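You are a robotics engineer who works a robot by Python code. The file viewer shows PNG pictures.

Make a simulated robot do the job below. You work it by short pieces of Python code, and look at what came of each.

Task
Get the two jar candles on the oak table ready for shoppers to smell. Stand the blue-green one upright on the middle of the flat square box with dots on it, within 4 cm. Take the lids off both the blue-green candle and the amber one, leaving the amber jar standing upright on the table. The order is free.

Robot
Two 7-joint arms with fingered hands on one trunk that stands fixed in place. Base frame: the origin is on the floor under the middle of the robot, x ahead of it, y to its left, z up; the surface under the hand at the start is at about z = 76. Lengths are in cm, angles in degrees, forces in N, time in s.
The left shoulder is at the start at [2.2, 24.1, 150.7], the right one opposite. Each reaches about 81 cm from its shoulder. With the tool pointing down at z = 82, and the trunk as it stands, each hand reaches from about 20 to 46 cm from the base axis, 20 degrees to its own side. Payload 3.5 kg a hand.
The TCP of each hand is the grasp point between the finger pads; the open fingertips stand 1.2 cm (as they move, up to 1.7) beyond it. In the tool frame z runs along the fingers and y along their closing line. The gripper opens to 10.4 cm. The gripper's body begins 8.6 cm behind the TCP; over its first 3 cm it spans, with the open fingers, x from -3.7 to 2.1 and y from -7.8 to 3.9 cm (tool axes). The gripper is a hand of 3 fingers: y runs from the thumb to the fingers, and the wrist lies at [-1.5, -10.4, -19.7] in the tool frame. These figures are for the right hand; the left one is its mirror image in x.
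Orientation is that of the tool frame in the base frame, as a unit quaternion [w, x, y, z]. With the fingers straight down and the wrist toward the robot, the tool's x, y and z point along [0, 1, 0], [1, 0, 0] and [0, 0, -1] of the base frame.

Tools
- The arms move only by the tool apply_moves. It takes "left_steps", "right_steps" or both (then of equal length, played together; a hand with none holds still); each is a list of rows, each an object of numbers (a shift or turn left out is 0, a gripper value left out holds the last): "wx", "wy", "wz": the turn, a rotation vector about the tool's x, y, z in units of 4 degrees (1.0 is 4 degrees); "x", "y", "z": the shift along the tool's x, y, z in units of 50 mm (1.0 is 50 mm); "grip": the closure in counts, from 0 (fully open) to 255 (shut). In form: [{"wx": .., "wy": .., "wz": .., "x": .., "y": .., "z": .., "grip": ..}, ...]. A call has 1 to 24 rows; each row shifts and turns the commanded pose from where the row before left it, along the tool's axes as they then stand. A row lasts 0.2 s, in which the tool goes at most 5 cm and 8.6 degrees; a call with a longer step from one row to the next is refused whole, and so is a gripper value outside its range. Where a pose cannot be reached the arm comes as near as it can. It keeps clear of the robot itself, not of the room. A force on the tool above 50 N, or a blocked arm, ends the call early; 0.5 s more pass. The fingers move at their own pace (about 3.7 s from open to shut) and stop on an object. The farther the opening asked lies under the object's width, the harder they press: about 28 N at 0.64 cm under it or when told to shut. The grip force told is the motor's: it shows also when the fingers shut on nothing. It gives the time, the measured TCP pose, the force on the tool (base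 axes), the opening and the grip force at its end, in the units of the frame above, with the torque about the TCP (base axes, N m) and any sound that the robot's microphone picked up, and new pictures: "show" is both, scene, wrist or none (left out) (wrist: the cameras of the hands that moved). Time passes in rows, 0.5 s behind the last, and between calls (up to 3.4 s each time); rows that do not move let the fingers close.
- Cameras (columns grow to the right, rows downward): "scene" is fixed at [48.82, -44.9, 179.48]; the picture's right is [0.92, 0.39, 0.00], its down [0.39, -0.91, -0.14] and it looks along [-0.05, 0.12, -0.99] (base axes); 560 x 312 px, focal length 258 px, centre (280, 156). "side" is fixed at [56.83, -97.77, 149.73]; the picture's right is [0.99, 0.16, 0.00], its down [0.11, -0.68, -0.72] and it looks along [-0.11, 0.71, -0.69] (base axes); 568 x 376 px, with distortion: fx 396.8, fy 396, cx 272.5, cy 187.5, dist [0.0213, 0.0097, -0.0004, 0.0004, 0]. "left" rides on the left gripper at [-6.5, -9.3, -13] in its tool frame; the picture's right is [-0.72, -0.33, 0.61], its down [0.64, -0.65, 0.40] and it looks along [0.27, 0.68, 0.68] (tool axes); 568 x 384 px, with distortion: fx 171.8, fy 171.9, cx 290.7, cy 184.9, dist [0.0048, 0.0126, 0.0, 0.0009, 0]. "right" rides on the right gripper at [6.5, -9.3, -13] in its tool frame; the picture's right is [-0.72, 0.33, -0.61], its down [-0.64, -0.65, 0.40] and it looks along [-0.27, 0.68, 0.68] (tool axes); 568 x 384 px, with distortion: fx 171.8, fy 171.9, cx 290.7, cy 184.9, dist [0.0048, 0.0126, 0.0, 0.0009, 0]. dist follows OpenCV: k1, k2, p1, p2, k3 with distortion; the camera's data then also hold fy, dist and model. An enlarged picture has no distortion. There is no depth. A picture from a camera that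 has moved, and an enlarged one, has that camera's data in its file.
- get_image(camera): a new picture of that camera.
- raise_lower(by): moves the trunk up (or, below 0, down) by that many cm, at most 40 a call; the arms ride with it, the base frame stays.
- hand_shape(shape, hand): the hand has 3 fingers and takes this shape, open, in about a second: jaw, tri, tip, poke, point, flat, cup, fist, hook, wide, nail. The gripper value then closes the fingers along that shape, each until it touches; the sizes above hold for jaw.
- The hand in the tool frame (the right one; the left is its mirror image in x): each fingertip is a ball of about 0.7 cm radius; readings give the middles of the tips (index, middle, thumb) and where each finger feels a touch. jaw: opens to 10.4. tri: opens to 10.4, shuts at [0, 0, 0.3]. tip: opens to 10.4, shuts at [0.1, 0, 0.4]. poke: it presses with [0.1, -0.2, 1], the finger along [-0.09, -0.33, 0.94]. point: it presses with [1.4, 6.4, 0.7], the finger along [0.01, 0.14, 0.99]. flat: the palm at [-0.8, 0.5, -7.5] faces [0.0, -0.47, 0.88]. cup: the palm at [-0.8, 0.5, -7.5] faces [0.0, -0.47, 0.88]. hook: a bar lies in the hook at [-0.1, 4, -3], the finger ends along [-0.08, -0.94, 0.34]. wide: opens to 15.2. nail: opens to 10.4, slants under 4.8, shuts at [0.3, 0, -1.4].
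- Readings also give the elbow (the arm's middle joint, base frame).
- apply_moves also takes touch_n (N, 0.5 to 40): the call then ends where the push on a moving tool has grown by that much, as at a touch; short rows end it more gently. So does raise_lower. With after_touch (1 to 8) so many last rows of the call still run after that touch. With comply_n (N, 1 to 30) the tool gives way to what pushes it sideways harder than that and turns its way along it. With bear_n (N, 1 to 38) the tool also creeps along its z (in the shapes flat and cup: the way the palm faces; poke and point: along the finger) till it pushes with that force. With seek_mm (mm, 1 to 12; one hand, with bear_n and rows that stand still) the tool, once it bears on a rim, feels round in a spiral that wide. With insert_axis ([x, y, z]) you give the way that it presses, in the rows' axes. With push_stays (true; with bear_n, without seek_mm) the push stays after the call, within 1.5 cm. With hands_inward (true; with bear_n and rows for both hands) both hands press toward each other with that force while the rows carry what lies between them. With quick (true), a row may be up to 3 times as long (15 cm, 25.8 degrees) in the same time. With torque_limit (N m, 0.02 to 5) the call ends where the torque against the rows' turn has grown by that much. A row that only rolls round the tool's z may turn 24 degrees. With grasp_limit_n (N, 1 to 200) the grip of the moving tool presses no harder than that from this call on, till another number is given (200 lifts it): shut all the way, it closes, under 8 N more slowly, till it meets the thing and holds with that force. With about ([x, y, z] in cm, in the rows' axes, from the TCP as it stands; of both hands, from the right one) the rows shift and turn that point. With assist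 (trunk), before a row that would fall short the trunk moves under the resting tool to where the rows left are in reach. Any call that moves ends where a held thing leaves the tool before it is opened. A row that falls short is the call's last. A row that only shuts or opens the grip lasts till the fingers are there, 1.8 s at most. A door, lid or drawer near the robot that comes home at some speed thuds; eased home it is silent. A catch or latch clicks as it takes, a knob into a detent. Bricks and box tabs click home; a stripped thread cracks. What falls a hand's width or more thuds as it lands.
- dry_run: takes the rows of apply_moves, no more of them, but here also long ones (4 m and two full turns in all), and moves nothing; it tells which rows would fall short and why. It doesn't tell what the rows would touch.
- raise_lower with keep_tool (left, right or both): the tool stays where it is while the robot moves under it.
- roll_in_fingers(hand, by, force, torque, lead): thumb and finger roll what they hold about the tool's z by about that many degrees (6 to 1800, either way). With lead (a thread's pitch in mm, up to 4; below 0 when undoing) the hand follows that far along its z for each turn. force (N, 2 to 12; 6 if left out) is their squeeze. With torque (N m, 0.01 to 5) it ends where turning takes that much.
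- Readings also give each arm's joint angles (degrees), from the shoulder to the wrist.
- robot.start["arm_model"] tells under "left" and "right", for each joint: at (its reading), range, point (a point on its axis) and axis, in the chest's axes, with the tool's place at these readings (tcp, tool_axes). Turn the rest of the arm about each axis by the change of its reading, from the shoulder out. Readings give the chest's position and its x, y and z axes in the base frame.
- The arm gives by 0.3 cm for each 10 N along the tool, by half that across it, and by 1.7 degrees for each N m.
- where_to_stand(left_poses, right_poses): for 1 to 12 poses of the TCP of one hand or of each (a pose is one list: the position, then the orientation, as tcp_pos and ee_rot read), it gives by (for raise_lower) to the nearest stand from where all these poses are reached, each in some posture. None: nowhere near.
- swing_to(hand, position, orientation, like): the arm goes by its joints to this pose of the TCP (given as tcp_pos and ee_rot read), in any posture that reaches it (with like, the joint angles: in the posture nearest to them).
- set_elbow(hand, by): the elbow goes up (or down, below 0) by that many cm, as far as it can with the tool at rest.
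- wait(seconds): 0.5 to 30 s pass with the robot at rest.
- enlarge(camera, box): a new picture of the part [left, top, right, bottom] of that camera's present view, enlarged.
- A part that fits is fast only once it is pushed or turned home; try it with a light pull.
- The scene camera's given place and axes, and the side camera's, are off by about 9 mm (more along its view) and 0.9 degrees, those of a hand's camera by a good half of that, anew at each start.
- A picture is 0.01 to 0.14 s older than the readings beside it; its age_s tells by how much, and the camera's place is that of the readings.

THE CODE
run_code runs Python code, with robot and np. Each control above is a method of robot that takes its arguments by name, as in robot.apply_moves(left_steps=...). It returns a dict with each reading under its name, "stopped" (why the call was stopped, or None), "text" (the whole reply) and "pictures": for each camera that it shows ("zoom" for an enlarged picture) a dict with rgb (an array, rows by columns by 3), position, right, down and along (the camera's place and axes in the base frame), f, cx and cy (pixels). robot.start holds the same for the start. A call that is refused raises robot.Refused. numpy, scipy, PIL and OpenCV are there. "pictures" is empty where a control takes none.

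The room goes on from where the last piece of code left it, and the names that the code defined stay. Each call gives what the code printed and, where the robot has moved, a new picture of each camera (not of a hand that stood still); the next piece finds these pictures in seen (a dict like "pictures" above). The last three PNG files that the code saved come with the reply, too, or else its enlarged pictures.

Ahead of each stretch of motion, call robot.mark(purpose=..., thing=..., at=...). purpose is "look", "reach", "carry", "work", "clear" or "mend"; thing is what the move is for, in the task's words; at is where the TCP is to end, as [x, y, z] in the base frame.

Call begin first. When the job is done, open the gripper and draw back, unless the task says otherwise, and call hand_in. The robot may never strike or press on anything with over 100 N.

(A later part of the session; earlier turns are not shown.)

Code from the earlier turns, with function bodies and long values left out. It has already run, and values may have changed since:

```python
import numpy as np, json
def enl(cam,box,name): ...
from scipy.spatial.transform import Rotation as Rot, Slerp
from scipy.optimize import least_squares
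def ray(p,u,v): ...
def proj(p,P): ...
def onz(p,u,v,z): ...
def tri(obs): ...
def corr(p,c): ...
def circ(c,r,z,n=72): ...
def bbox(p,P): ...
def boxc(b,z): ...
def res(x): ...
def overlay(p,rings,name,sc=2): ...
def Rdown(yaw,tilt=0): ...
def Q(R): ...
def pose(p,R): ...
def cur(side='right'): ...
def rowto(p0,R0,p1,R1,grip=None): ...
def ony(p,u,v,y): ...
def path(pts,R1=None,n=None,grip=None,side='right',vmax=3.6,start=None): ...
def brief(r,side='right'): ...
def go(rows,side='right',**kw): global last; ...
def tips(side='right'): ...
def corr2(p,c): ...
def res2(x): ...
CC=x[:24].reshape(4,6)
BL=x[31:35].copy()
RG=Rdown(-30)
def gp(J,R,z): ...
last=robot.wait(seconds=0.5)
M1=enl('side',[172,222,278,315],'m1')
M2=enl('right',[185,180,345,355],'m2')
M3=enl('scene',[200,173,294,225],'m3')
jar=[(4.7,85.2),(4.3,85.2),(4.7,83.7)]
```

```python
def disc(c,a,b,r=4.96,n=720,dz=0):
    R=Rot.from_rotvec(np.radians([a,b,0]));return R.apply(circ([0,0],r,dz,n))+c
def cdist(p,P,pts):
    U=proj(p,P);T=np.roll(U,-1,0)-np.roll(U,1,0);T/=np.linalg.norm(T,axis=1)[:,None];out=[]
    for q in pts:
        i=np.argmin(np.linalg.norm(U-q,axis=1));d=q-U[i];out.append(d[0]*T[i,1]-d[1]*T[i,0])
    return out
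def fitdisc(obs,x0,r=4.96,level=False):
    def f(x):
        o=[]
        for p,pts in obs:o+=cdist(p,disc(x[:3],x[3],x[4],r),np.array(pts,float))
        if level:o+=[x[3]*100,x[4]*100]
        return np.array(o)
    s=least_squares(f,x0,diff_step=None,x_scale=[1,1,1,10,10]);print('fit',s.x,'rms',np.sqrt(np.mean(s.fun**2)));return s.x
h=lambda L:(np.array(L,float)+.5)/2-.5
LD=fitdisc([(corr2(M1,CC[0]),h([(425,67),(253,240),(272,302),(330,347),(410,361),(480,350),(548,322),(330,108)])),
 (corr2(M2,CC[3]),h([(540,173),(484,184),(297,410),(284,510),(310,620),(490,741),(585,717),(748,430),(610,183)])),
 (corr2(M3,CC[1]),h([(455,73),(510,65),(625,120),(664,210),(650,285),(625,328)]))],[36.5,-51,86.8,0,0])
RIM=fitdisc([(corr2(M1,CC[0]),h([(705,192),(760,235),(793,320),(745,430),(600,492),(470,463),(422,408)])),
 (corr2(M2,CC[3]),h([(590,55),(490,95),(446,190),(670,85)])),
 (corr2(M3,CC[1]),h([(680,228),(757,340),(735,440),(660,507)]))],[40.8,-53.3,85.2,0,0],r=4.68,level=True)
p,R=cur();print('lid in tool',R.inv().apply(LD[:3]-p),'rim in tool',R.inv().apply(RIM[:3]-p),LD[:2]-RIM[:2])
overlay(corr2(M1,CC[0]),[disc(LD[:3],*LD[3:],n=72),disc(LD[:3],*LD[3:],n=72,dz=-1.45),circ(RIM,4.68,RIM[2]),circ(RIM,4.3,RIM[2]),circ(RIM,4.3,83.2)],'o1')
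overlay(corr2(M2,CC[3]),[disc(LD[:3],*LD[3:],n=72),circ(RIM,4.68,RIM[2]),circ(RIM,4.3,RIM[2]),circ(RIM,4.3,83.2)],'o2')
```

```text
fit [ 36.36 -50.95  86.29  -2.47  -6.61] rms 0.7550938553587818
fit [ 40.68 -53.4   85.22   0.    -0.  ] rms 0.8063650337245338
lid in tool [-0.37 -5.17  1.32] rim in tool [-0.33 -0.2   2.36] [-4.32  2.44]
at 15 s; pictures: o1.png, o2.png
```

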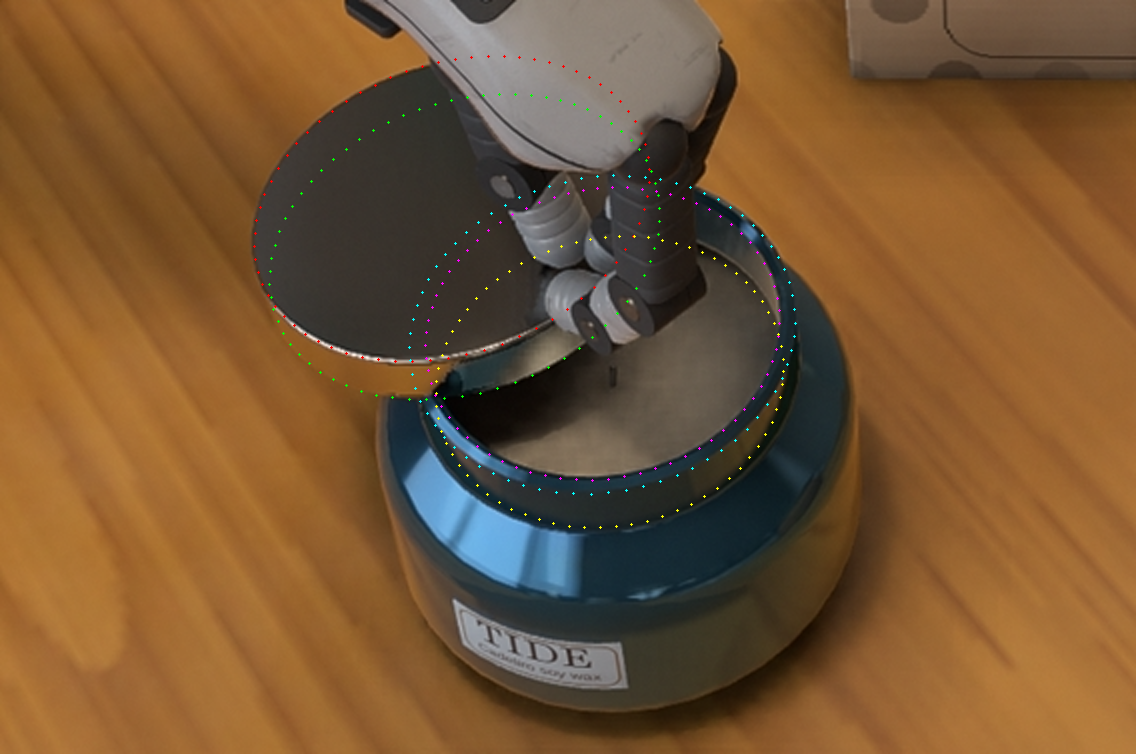

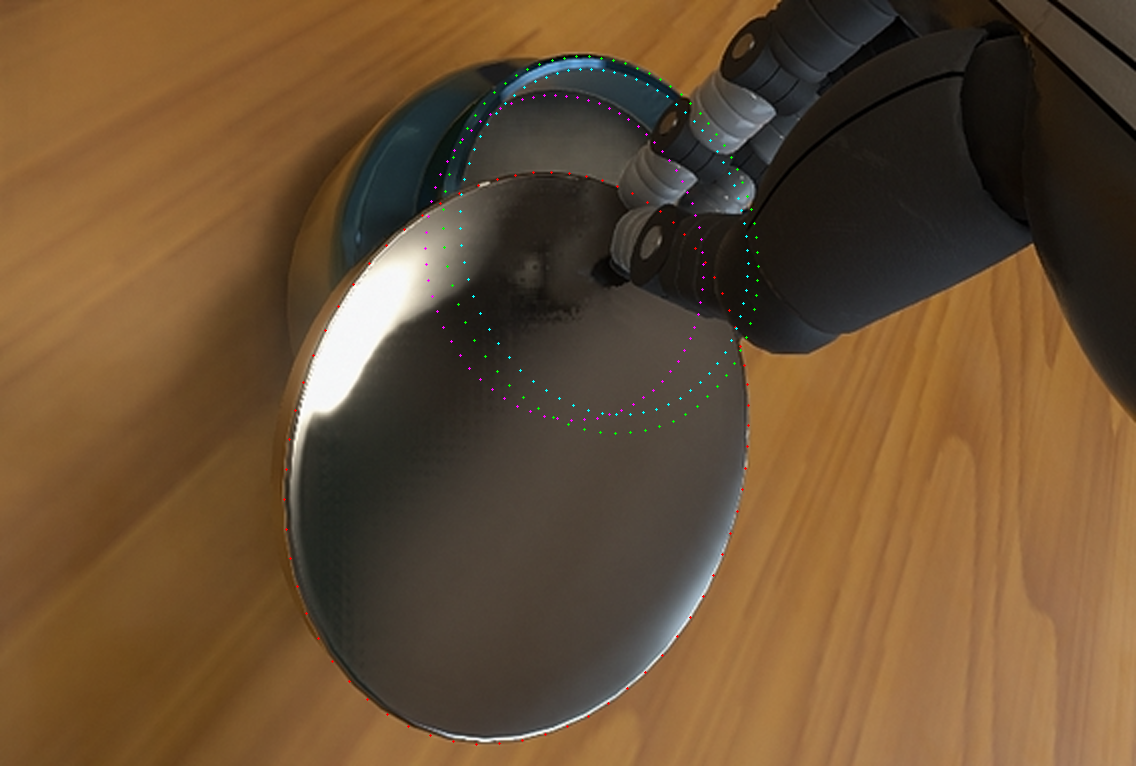

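```python
def views():
    global M1,M2,M3
    M1=robot.enlarge(camera='side',box=[172,222,278,315])['pictures']['zoom']
    M2=robot.enlarge(camera='right',box=[185,180,345,355])['pictures']['zoom']
    M3=robot.enlarge(camera='scene',box=[200,173,294,225])['pictures']['zoom']
def show(L):
    for m,c,n in((M1,0,'o1'),(M2,3,'o2'),(M3,1,'o3')):overlay(corr2(m,CC[c]),[disc(L[:3],*L[3:],n=72),tips()],n)
robot.mark(purpose='mend',thing='lid of the blue-green candle',at=[45.3,-55.7,87.4])
pa,_=cur()
go([{'y':.12/5,'z':.09/5},{'y':.18/5,'z':.09/5},{'y':.25/5}])
pb,_=cur();print(pb-pa)
views();Lp=LD.copy();Lp[:3]+=pb-pa;show(Lp)
```

```text
stopped: stopped in row 3 (right hand): the held thing left the tool; the commanded pose is now the measured one
time: 15.7
right_tcp_pos: [41.26, -53.58, 87.39]
right_ee_rot: [-0.004, 0.866, 0.5, 0.002]
right_contact_force: [-0.1, 0.5, 2.0]
right_wrist_torque: [0.01, 0.02, 0.0]
right_grip_width: 0.12
right_finger_force: 13.3
right_shape: wide
right_fingertips: [[0.37, -0.34, 0.16], [-1.05, -0.15, 0.1], [-0.02, -1.16, 0.12]]
right_joint angles: [-1.1, 36.5, 9.0, 82.2, 23.3, -51.1, 23.3]
right_elbow: [4.85, -42.29, 111.36]
right joints allow a turn about the tool's z of: [110.0, -80.0]
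trunk travel left (down, up): [-45.1, 30.3]
chest position: [1.51, -0.12, 135.63]
chest axes: [[0.9992, 0.0, -0.0388], [0.0, 1.0, 0.0], [0.0388, 0.0, 0.9992]]
stopped in row 3 (right hand): the held thing left the tool; the commanded pose is now the measured one
[ 0.24 -0.35 -0.2 ]
at 16 s; pictures: scene, right, side, o1.png, o2.png, o3.png
```

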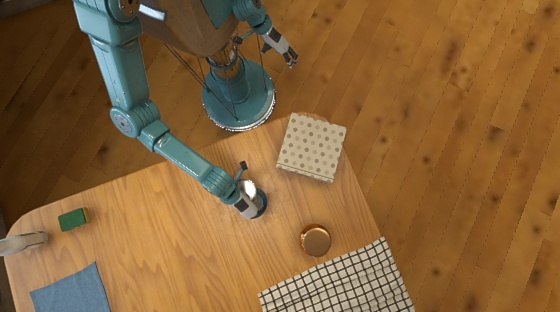

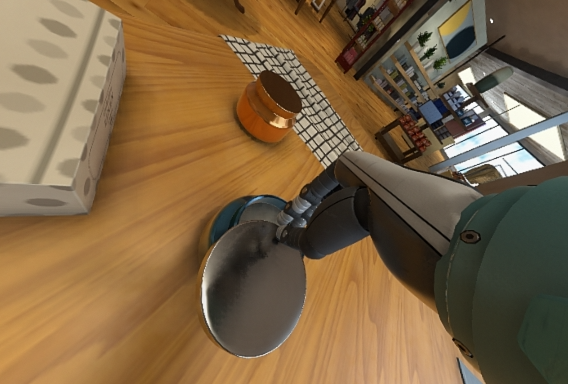

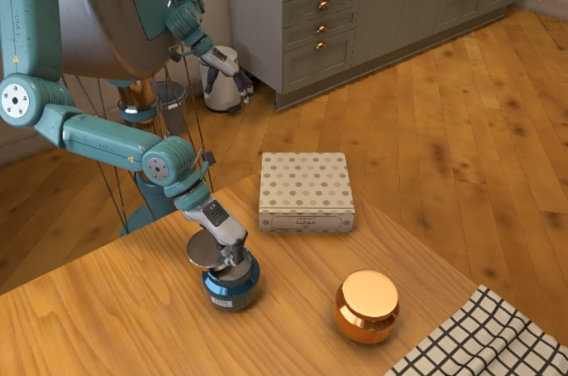

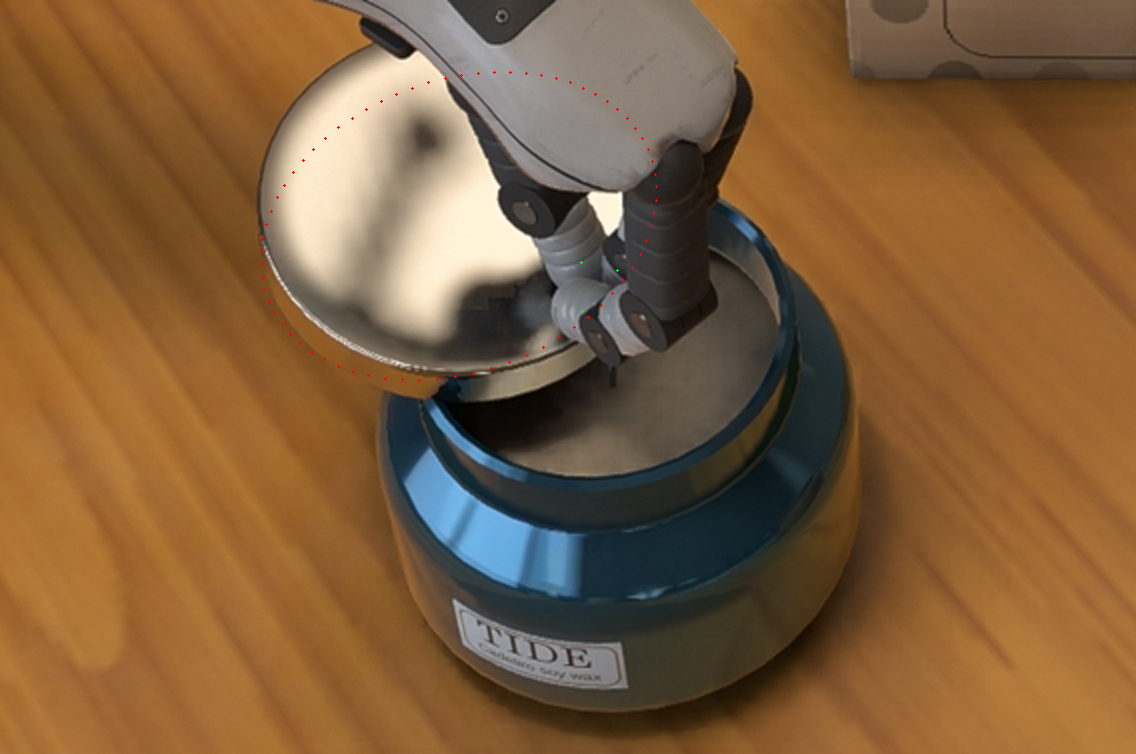

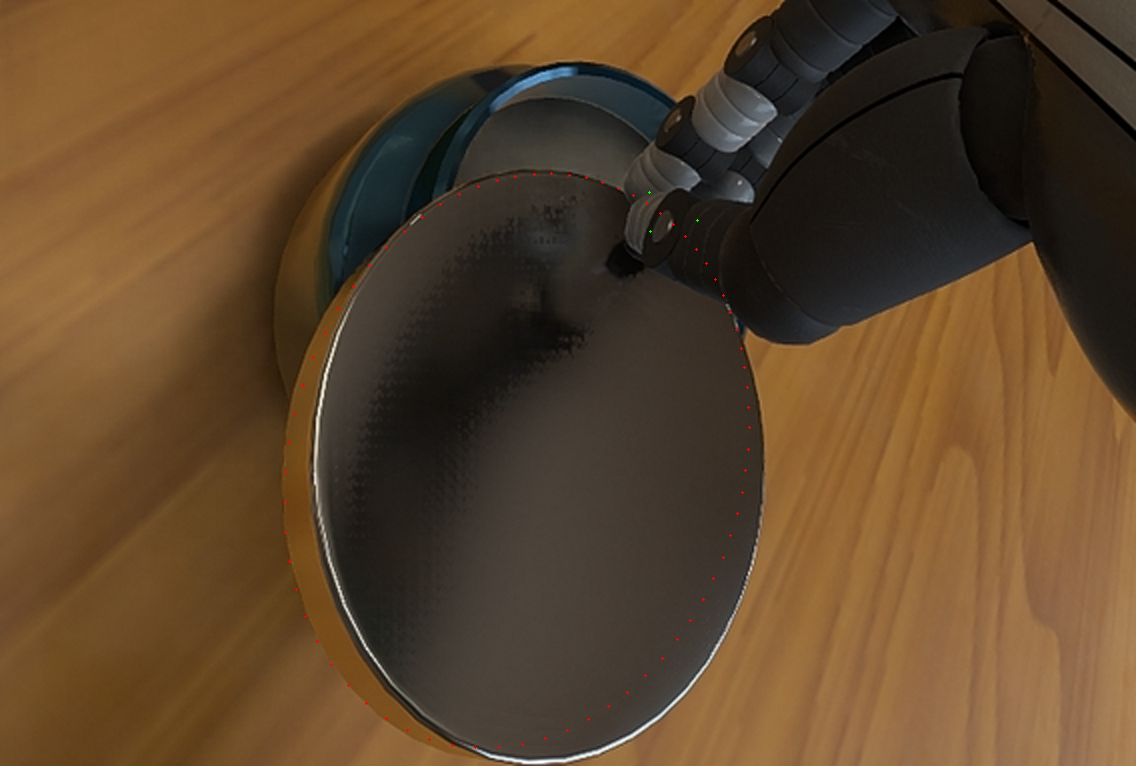

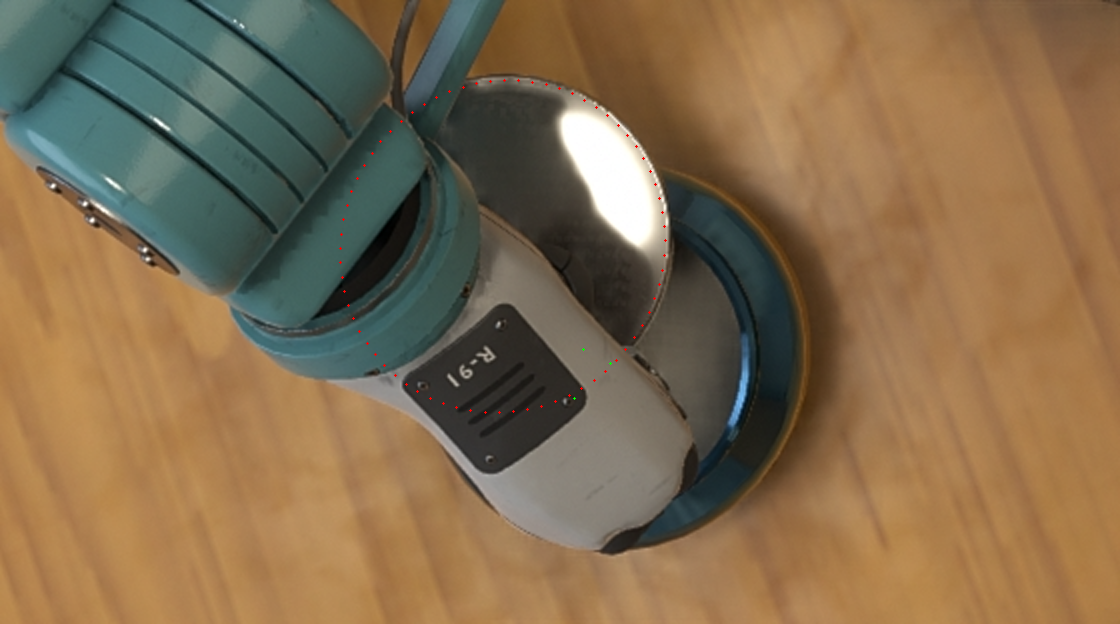

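```python
LD0=LD.copy()
LD=fitdisc([(corr2(M1,CC[0]),h([(370,45),(290,108),(258,205),(280,280),(340,340),(400,366),(470,374),(540,362),(575,344)])),
 (corr2(M2,CC[3]),h([(540,170),(416,216),(335,330),(314,470),(340,605),(420,718),(540,764),(640,732),(735,620),(764,480),(612,183)])),
 (corr2(M3,CC[1]),h([(470,79),(510,74),(615,116),(672,230),(660,300),(636,345)]))],LD0)
def rep(L):
    p,R=cur();Rl=Rot.from_rotvec(np.radians([L[3],L[4],0]));b=L[:3]+Rl.apply([0,0,-1.45])
    print('top in tool',R.inv().apply(L[:3]-p),'bottom-rim (tool axes)',RG.inv().apply(b-RIM[:3]),'normal',RG.inv().apply(Rl.apply([0,0,1])))
    print('tips in lid',RG.inv().apply(Rl.inv().apply(tips()-L[:3])))
rep(LD0);rep(LD)
```

```text
fit [ 36.81 -51.24  87.05   4.7    8.06] rms 1.2713658938174173
top in tool [-0.18 -5.55  1.13] bottom-rim (tool axes) [-0.01 -4.79  0.37] normal [-0.02 -0.12 -0.99]
tips in lid [[ 0.56  5.29 -0.3 ]
 [-0.86  5.49 -0.35]
 [ 0.17  4.48 -0.44]]
top in tool [-0.2  -5.02  0.36] bottom-rim (tool axes) [-0.06 -4.67 -0.4 ] normal [-0.    0.16 -0.99]
tips in lid [[ 0.57  4.59 -0.94]
 [-0.85  4.77 -1.02]
 [ 0.18  3.78 -0.84]]
at 16 s; pictures: none, as the robot has not moved
```

```python
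pa,_=cur()
go([{'y':.15/5,'z':-.02/5},{'y':.18/5,'z':-.02/5},{'y':.15/5,'z':-.02/5}])
pb,_=cur();print(pb-pa)
views();Lp=LD.copy();Lp[:3]+=pb-pa;show(Lp)
```

```text
stopped: stopped in row 2 (right hand): the held thing left the tool; the commanded pose is now the measured one
time: 17.5
right_tcp_pos: [41.35, -53.5, 87.38]
right_ee_rot: [-0.004, 0.866, 0.5, 0.002]
right_contact_force: [-0.1, 0.4, -0.1]
right_wrist_torque: [0.04, -0.01, -0.01]
right_grip_width: 0.14
right_finger_force: 14.2
right_shape: wide
right_fingertips: [[0.53, -0.3, 0.23], [-1.09, -0.06, 0.22], [-0.07, -1.13, 0.12]]
right_joint angles: [-0.9, 36.5, 9.0, 82.0, 23.4, -51.1, 23.2]
right_elbow: [4.98, -42.27, 111.35]
right joints allow a turn about the tool's z of: [110.0, -80.0]
trunk travel left (down, up): [-45.1, 30.3]
chest position: [1.5, -0.11, 135.63]
chest axes: [[0.9993, 0.0, -0.0387], [0.0, 1.0, -0.0001], [0.0387, 0.0001, 0.9993]]
stopped in row 2 (right hand): the held thing left the tool; the commanded pose is now the measured one
[ 0.09  0.08 -0.01]
at 18 s; pictures: scene, side, o1.png, o2.png, o3.png
```

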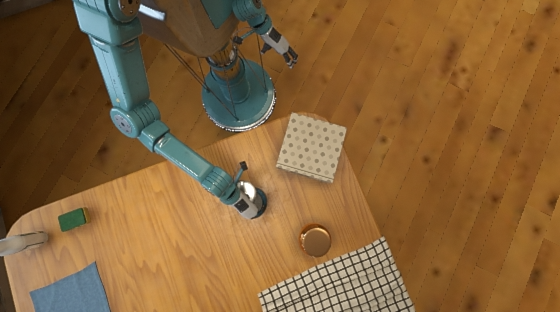

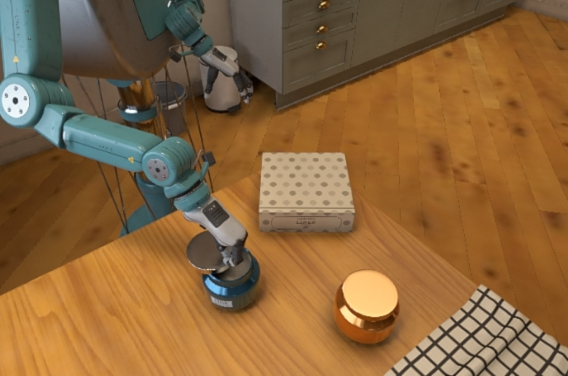

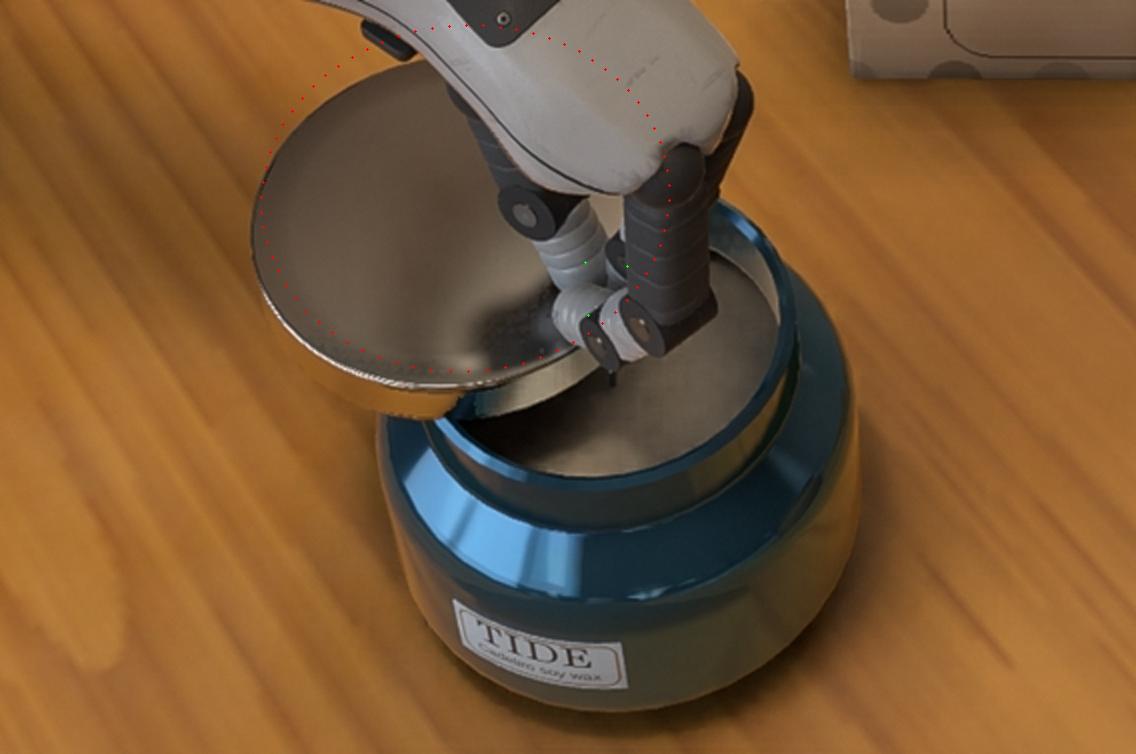

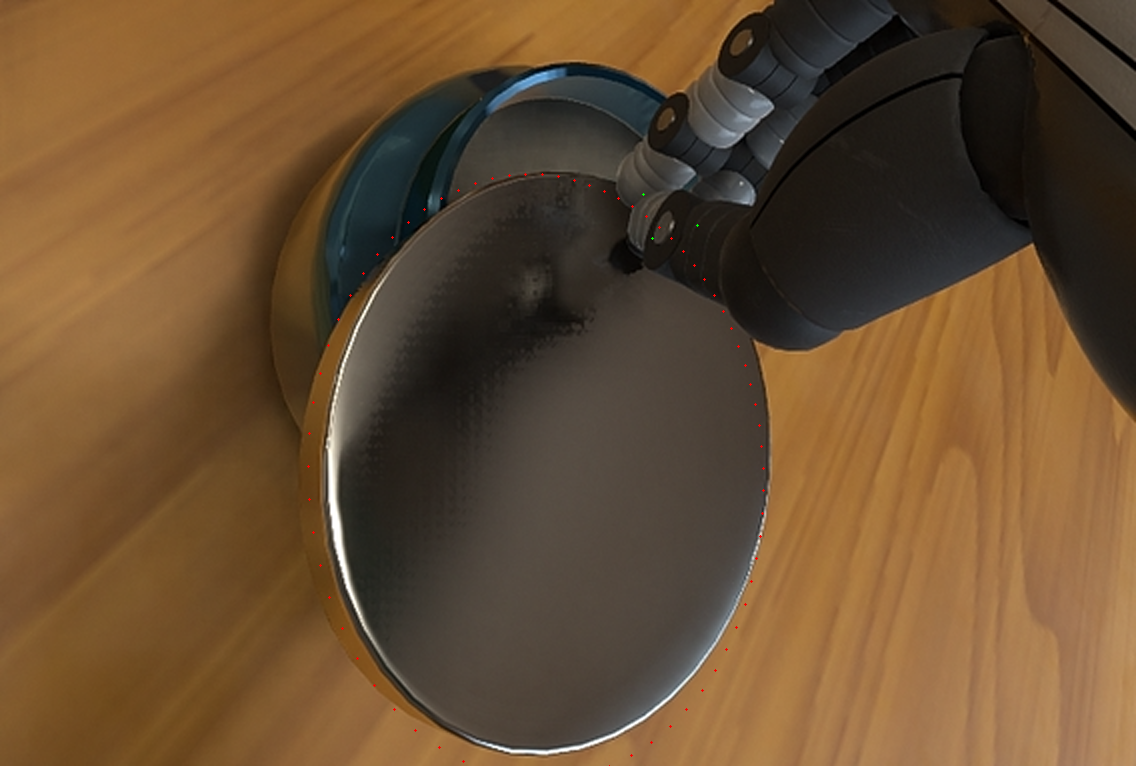

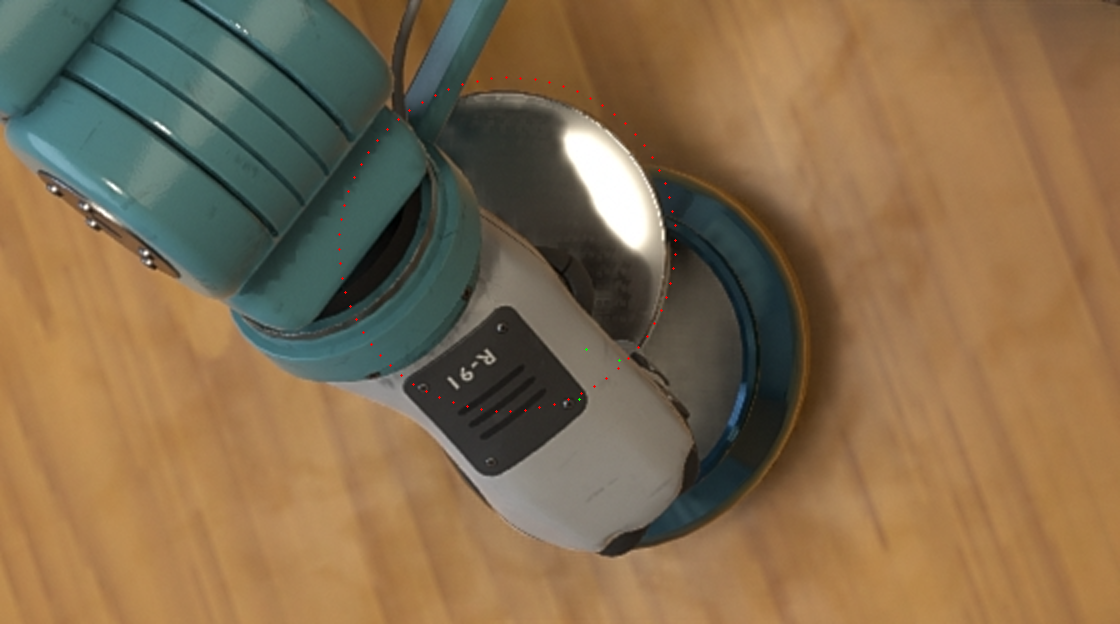

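```python
LD0=LD.copy()
LD=fitdisc([(corr2(M1,CC[0]),h([(415,61),(320,105),(251,228),(275,308),(340,366),(420,387),(490,382),(545,362),(575,347)])),
 (corr2(M2,CC[3]),h([(555,172),(430,216),(350,320),(328,470),(350,600),(420,710),(540,754),(640,724),(735,612),(769,450),(610,181)])),
 (corr2(M3,CC[1]),h([(465,94),(500,90),(612,133),(669,250),(657,310),(640,340)]))],LD0)
rep(LD)
```

```text
fit [ 36.91 -51.58  86.75   2.64   1.47] rms 2.027765198377095
top in tool [-0.56 -4.8   0.65] bottom-rim (tool axes) [-0.27 -4.24 -0.08] normal [-0.03  0.05 -1.  ]
tips in lid [[ 1.1   4.48 -0.58]
 [-0.52  4.72 -0.63]
 [ 0.5   3.65 -0.67]]
at 18 s; pictures: none, as the robot has not moved
```

```python
pa,_=cur();ta=tips()[2]
go([{'y':.25/5,'z':-.04/5,'grip':233},{'y':.3/5,'z':-.02/5},{'y':.3/5},{'y':.2/5}])
pb,_=cur();print(pb-pa,tips()[2]-ta)
views();Lp=LD.copy();Lp[:2]+=(tips()[2]-ta)[:2];show(Lp)
```

```text
stopped: None
time: 19.1
right_tcp_pos: [42.29, -53.92, 87.48]
right_ee_rot: [-0.004, 0.866, 0.5, 0.001]
right_contact_force: [-0.3, 0.4, 0.3]
right_wrist_torque: [0.01, 0.06, -0.01]
right_grip_width: 1.3
right_finger_force: 0.0
right_shape: wide
right_fingertips: [[0.56, 1.26, 0.34], [-1.16, 1.43, 0.43], [0.04, -1.61, 0.27]]
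right_touch: [-, -, [0.38, -2.04, 1.37]]
right_joint angles: [1.5, 36.8, 8.1, 79.3, 23.9, -50.6, 22.3]
right_elbow: [6.2, -42.49, 111.82]
right joints allow a turn about the tool's z of: [110.0, -70.0]
trunk travel left (down, up): [-45.1, 30.3]
chest position: [1.5, -0.11, 135.63]
chest axes: [[0.9993, 0.0, -0.0387], [0.0, 1.0, -0.0001], [0.0387, 0.0001, 0.9993]]
[ 0.94 -0.42  0.1 ] [ 0.58 -0.08 -0.05]
at 19 s; pictures: scene, right, side, o1.png, o2.png, o3.png
```

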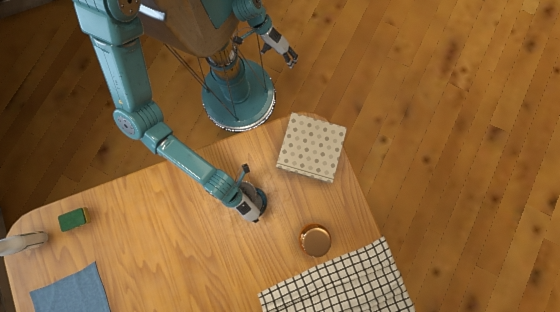

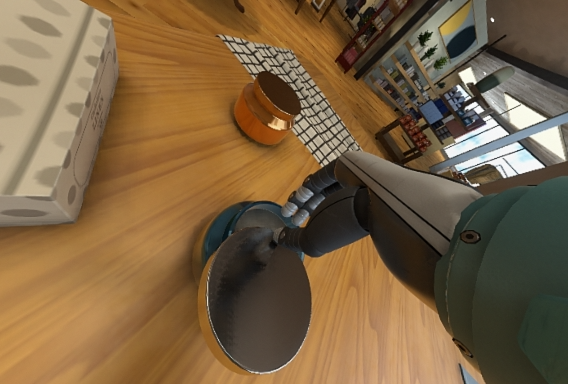

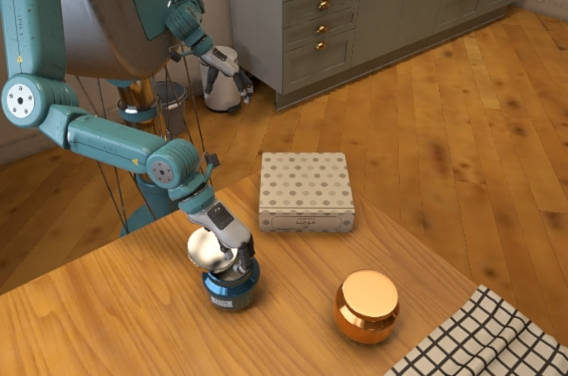

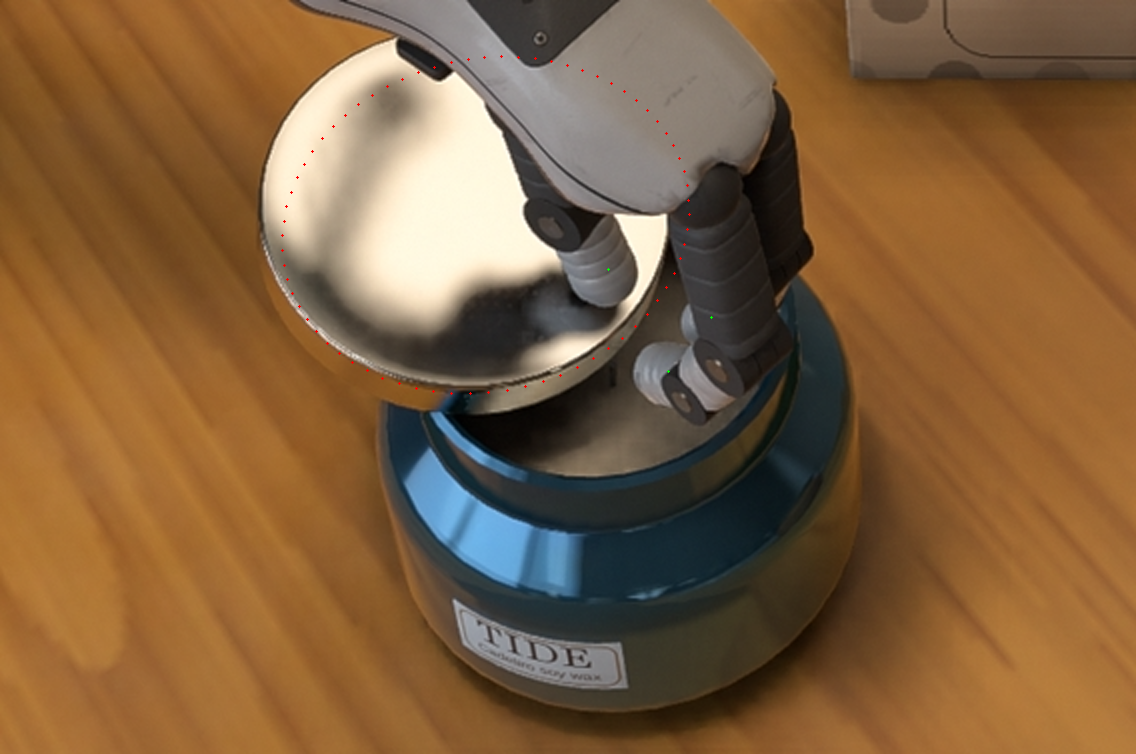

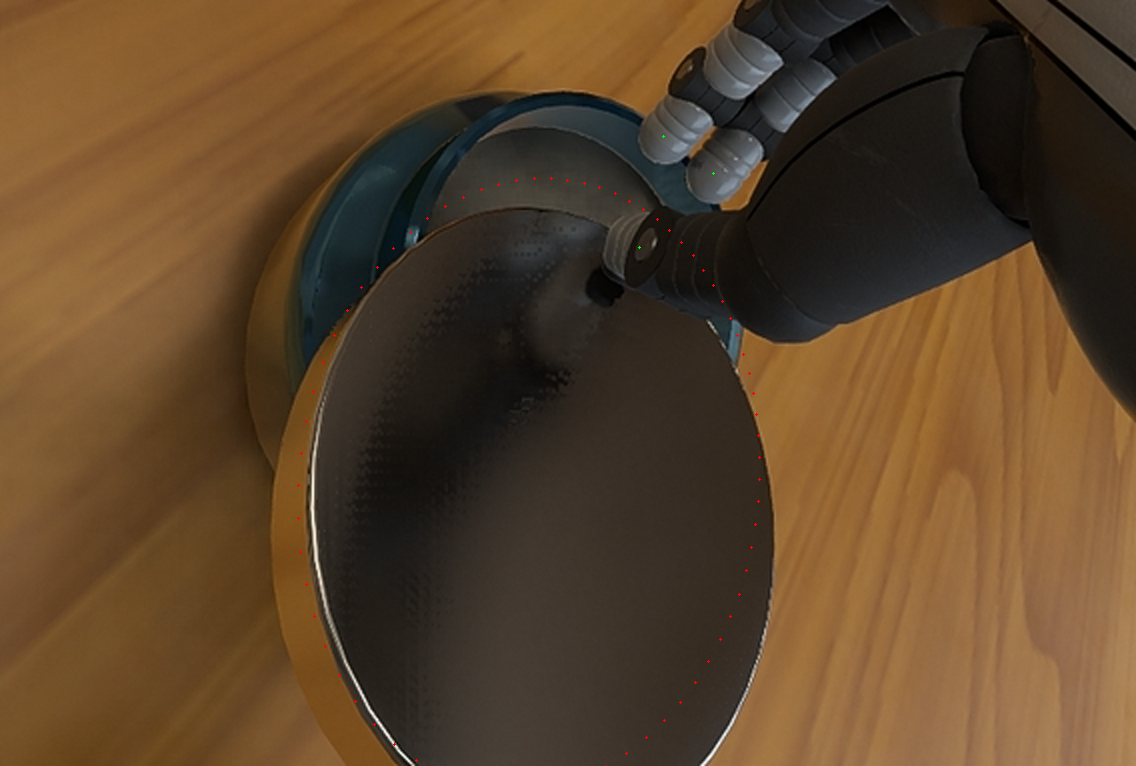

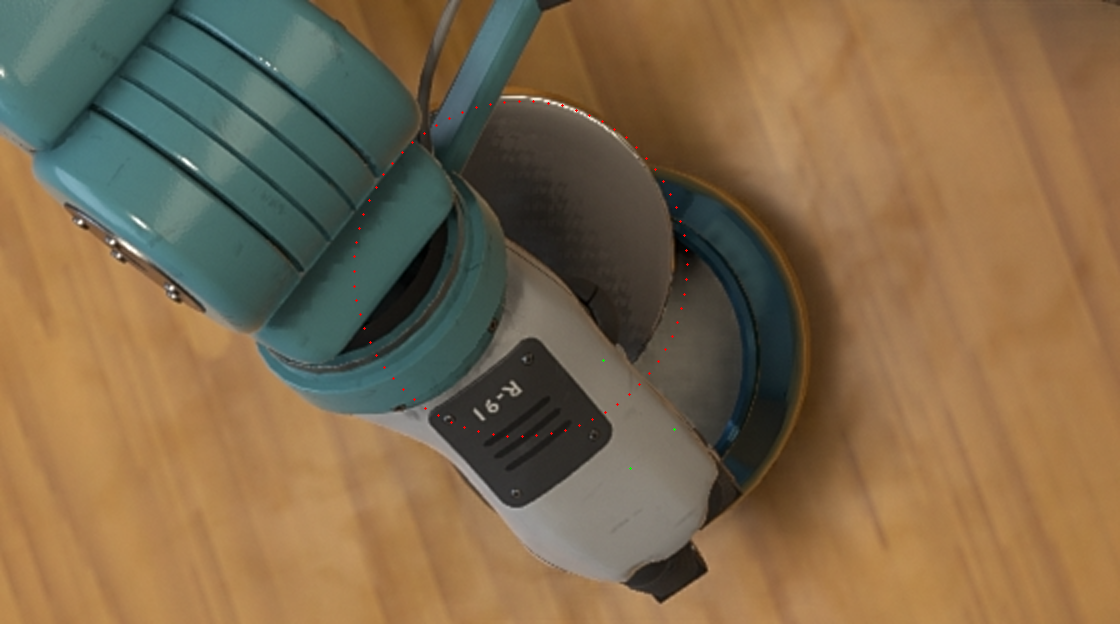

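```python
LD0=LD.copy()
LD=fitdisc([(corr2(M1,CC[0]),h([(395,38),(300,100),(261,200),(285,290),(345,352),(420,383),(490,385),(555,369),(620,327),(665,240)])),
 (corr2(M2,CC[3]),h([(520,208),(425,238),(335,350),(312,500),(335,640),(410,760),(705,760),(760,645),(774,530),(715,332),(600,226)])),
 (corr2(M3,CC[1]),h([(510,96),(560,104),(630,146),(675,250),(662,315),(637,358)]))],LD0)
rep(LD)
```

```text
fit [ 37.12 -51.59  87.25   7.53  13.66] rms 1.2334347843207416
top in tool [-0.57 -5.64  0.26] bottom-rim (tool axes) [-0.22 -4.38 -0.63] normal [ 0.01  0.27 -0.96]
tips in lid [[ 1.13  6.67 -1.75]
 [-0.59  6.87 -1.69]
 [ 0.61  3.89 -1.06]]
at 19 s; pictures: none, as the robot has not moved
```

```python
views();show(LD)
N1=enl('side',[190,225,262,285],'n1');N2=enl('right',[255,195,325,265],'n2')
overlay(corr2(M2,CC[3]),[disc(LD[:3],*LD[3:],n=72),tips()],'o2')
overlay(corr2(N1,CC[0]),[disc(LD[:3],*LD[3:],n=72),tips()],'n1')
overlay(corr2(N2,CC[3]),[disc(LD[:3],*LD[3:],n=72),tips()],'n2')
```

```text
n1 2486.0 575.1 -235.3 (377, 568, 3)
n2 941.9 287.7 -55.5 (383, 568, 3)
at 19 s; pictures: o2.png, n1.png, n2.png
```

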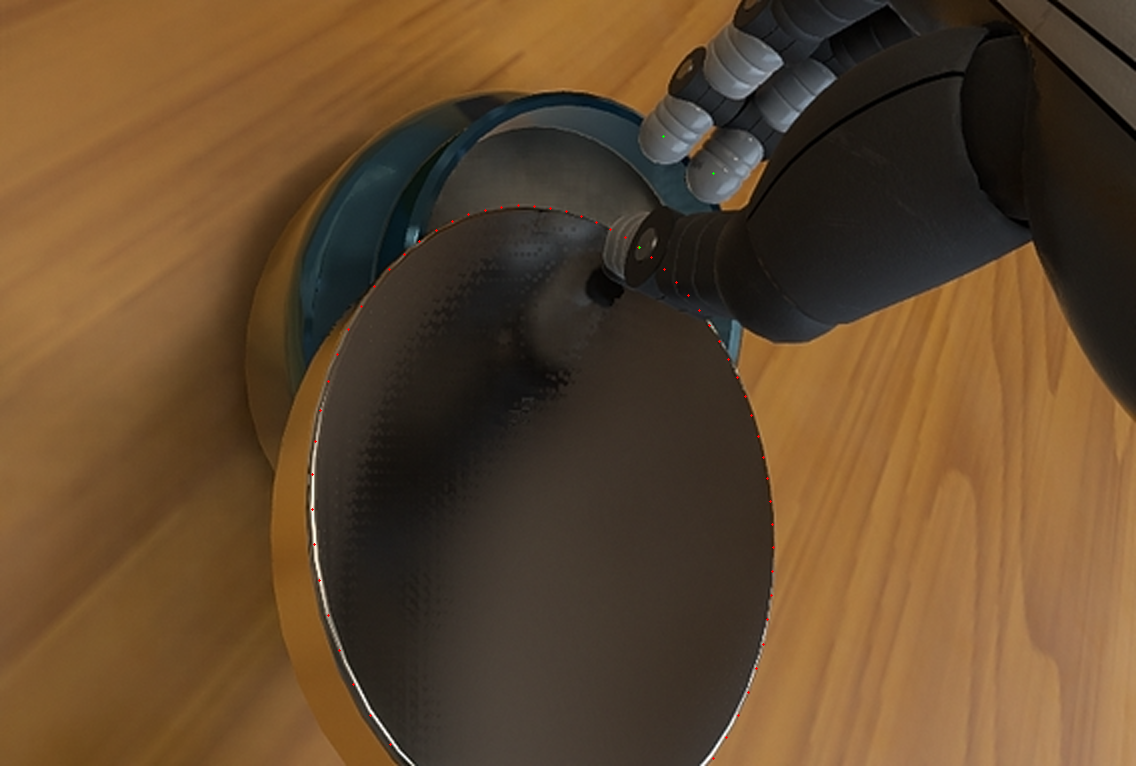

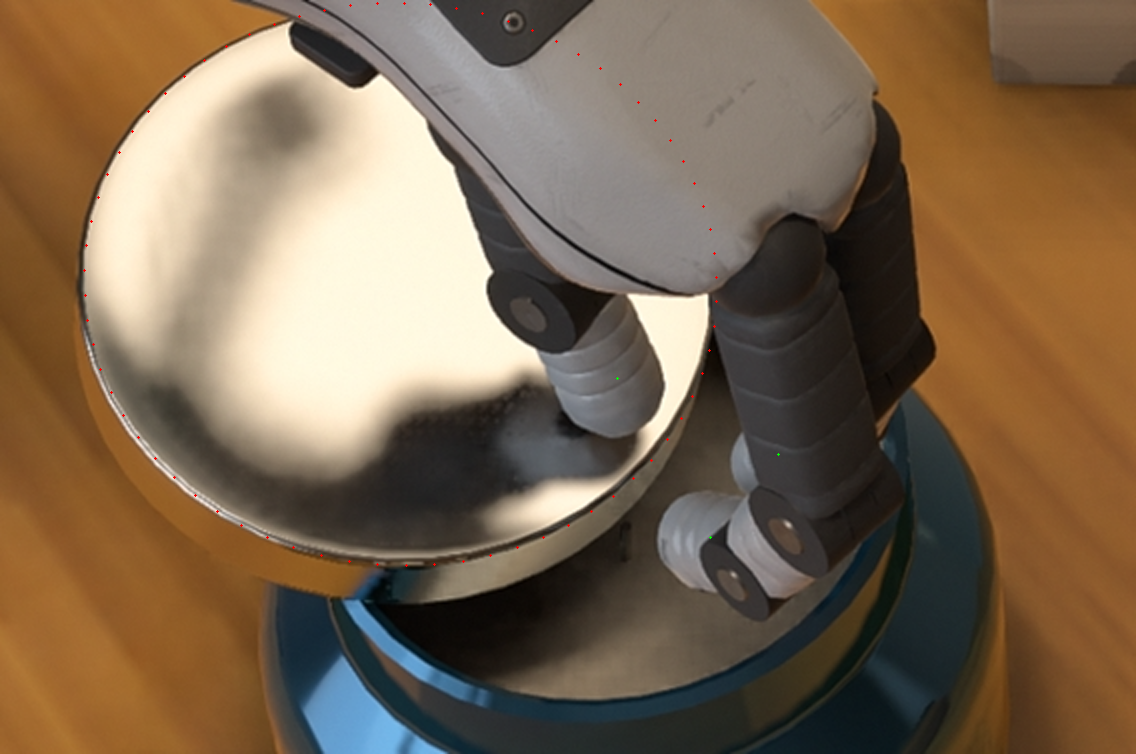

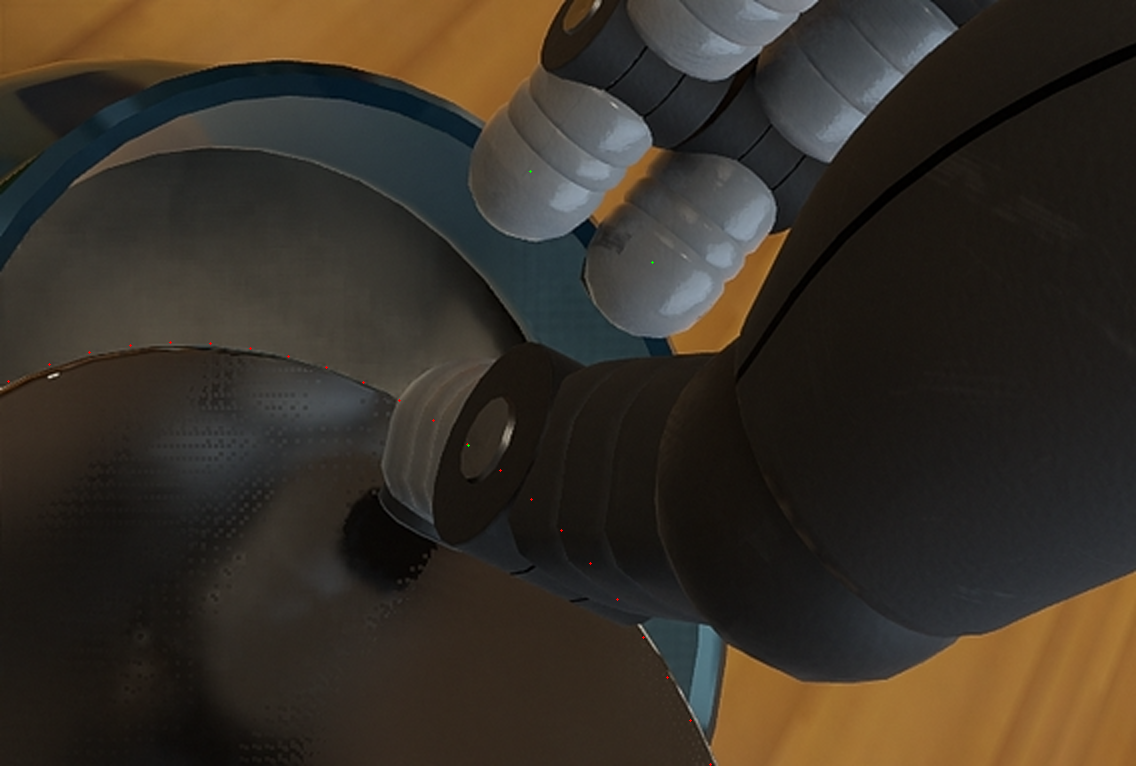

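```python
pa,_=cur();ta=tips()[2]
go([{'y':-.1/5,'z':-.15/5},{'y':-.03/5,'z':-.12/5},{'y':.2/5,'z':-.02/5},{'y':.25/5}])
pb,_=cur();print(pb-pa,tips()[2]-ta)
views();Lp=LD.copy();Lp[:2]+=(tips()[2]-ta)[:2];Lp[2:]=[86.6,0,0];show(Lp)
```

```text
stopped: None
time: 20.6
right_tcp_pos: [42.45, -54.3, 87.8]
right_ee_rot: [-0.004, 0.866, 0.5, 0.002]
right_contact_force: [-0.6, -0.3, 0.2]
right_wrist_torque: [0.0, -0.01, 0.01]
right_grip_width: 1.43
right_finger_force: 0.0
right_shape: wide
right_fingertips: [[0.56, 1.26, 0.34], [-1.16, 1.43, 0.43], [0.1, -1.4, 0.2]]
right_touch: [-, -, [0.29, -1.63, 1.21]]
right_joint angles: [2.1, 37.1, 8.0, 79.0, 24.3, -50.9, 22.0]
right_elbow: [6.13, -42.58, 111.91]
right joints allow a turn about the tool's z of: [100.0, -70.0]
trunk travel left (down, up): [-45.1, 30.3]
chest position: [1.5, -0.12, 135.63]
chest axes: [[0.9993, 0.0, -0.0387], [0.0, 1.0, 0.0], [0.0387, 0.0, 0.9993]]
[ 0.16 -0.38  0.32] [ 0.37 -0.43  0.39]
at 21 s; pictures: scene, right, side, o1.png, o2.png, o3.png
```

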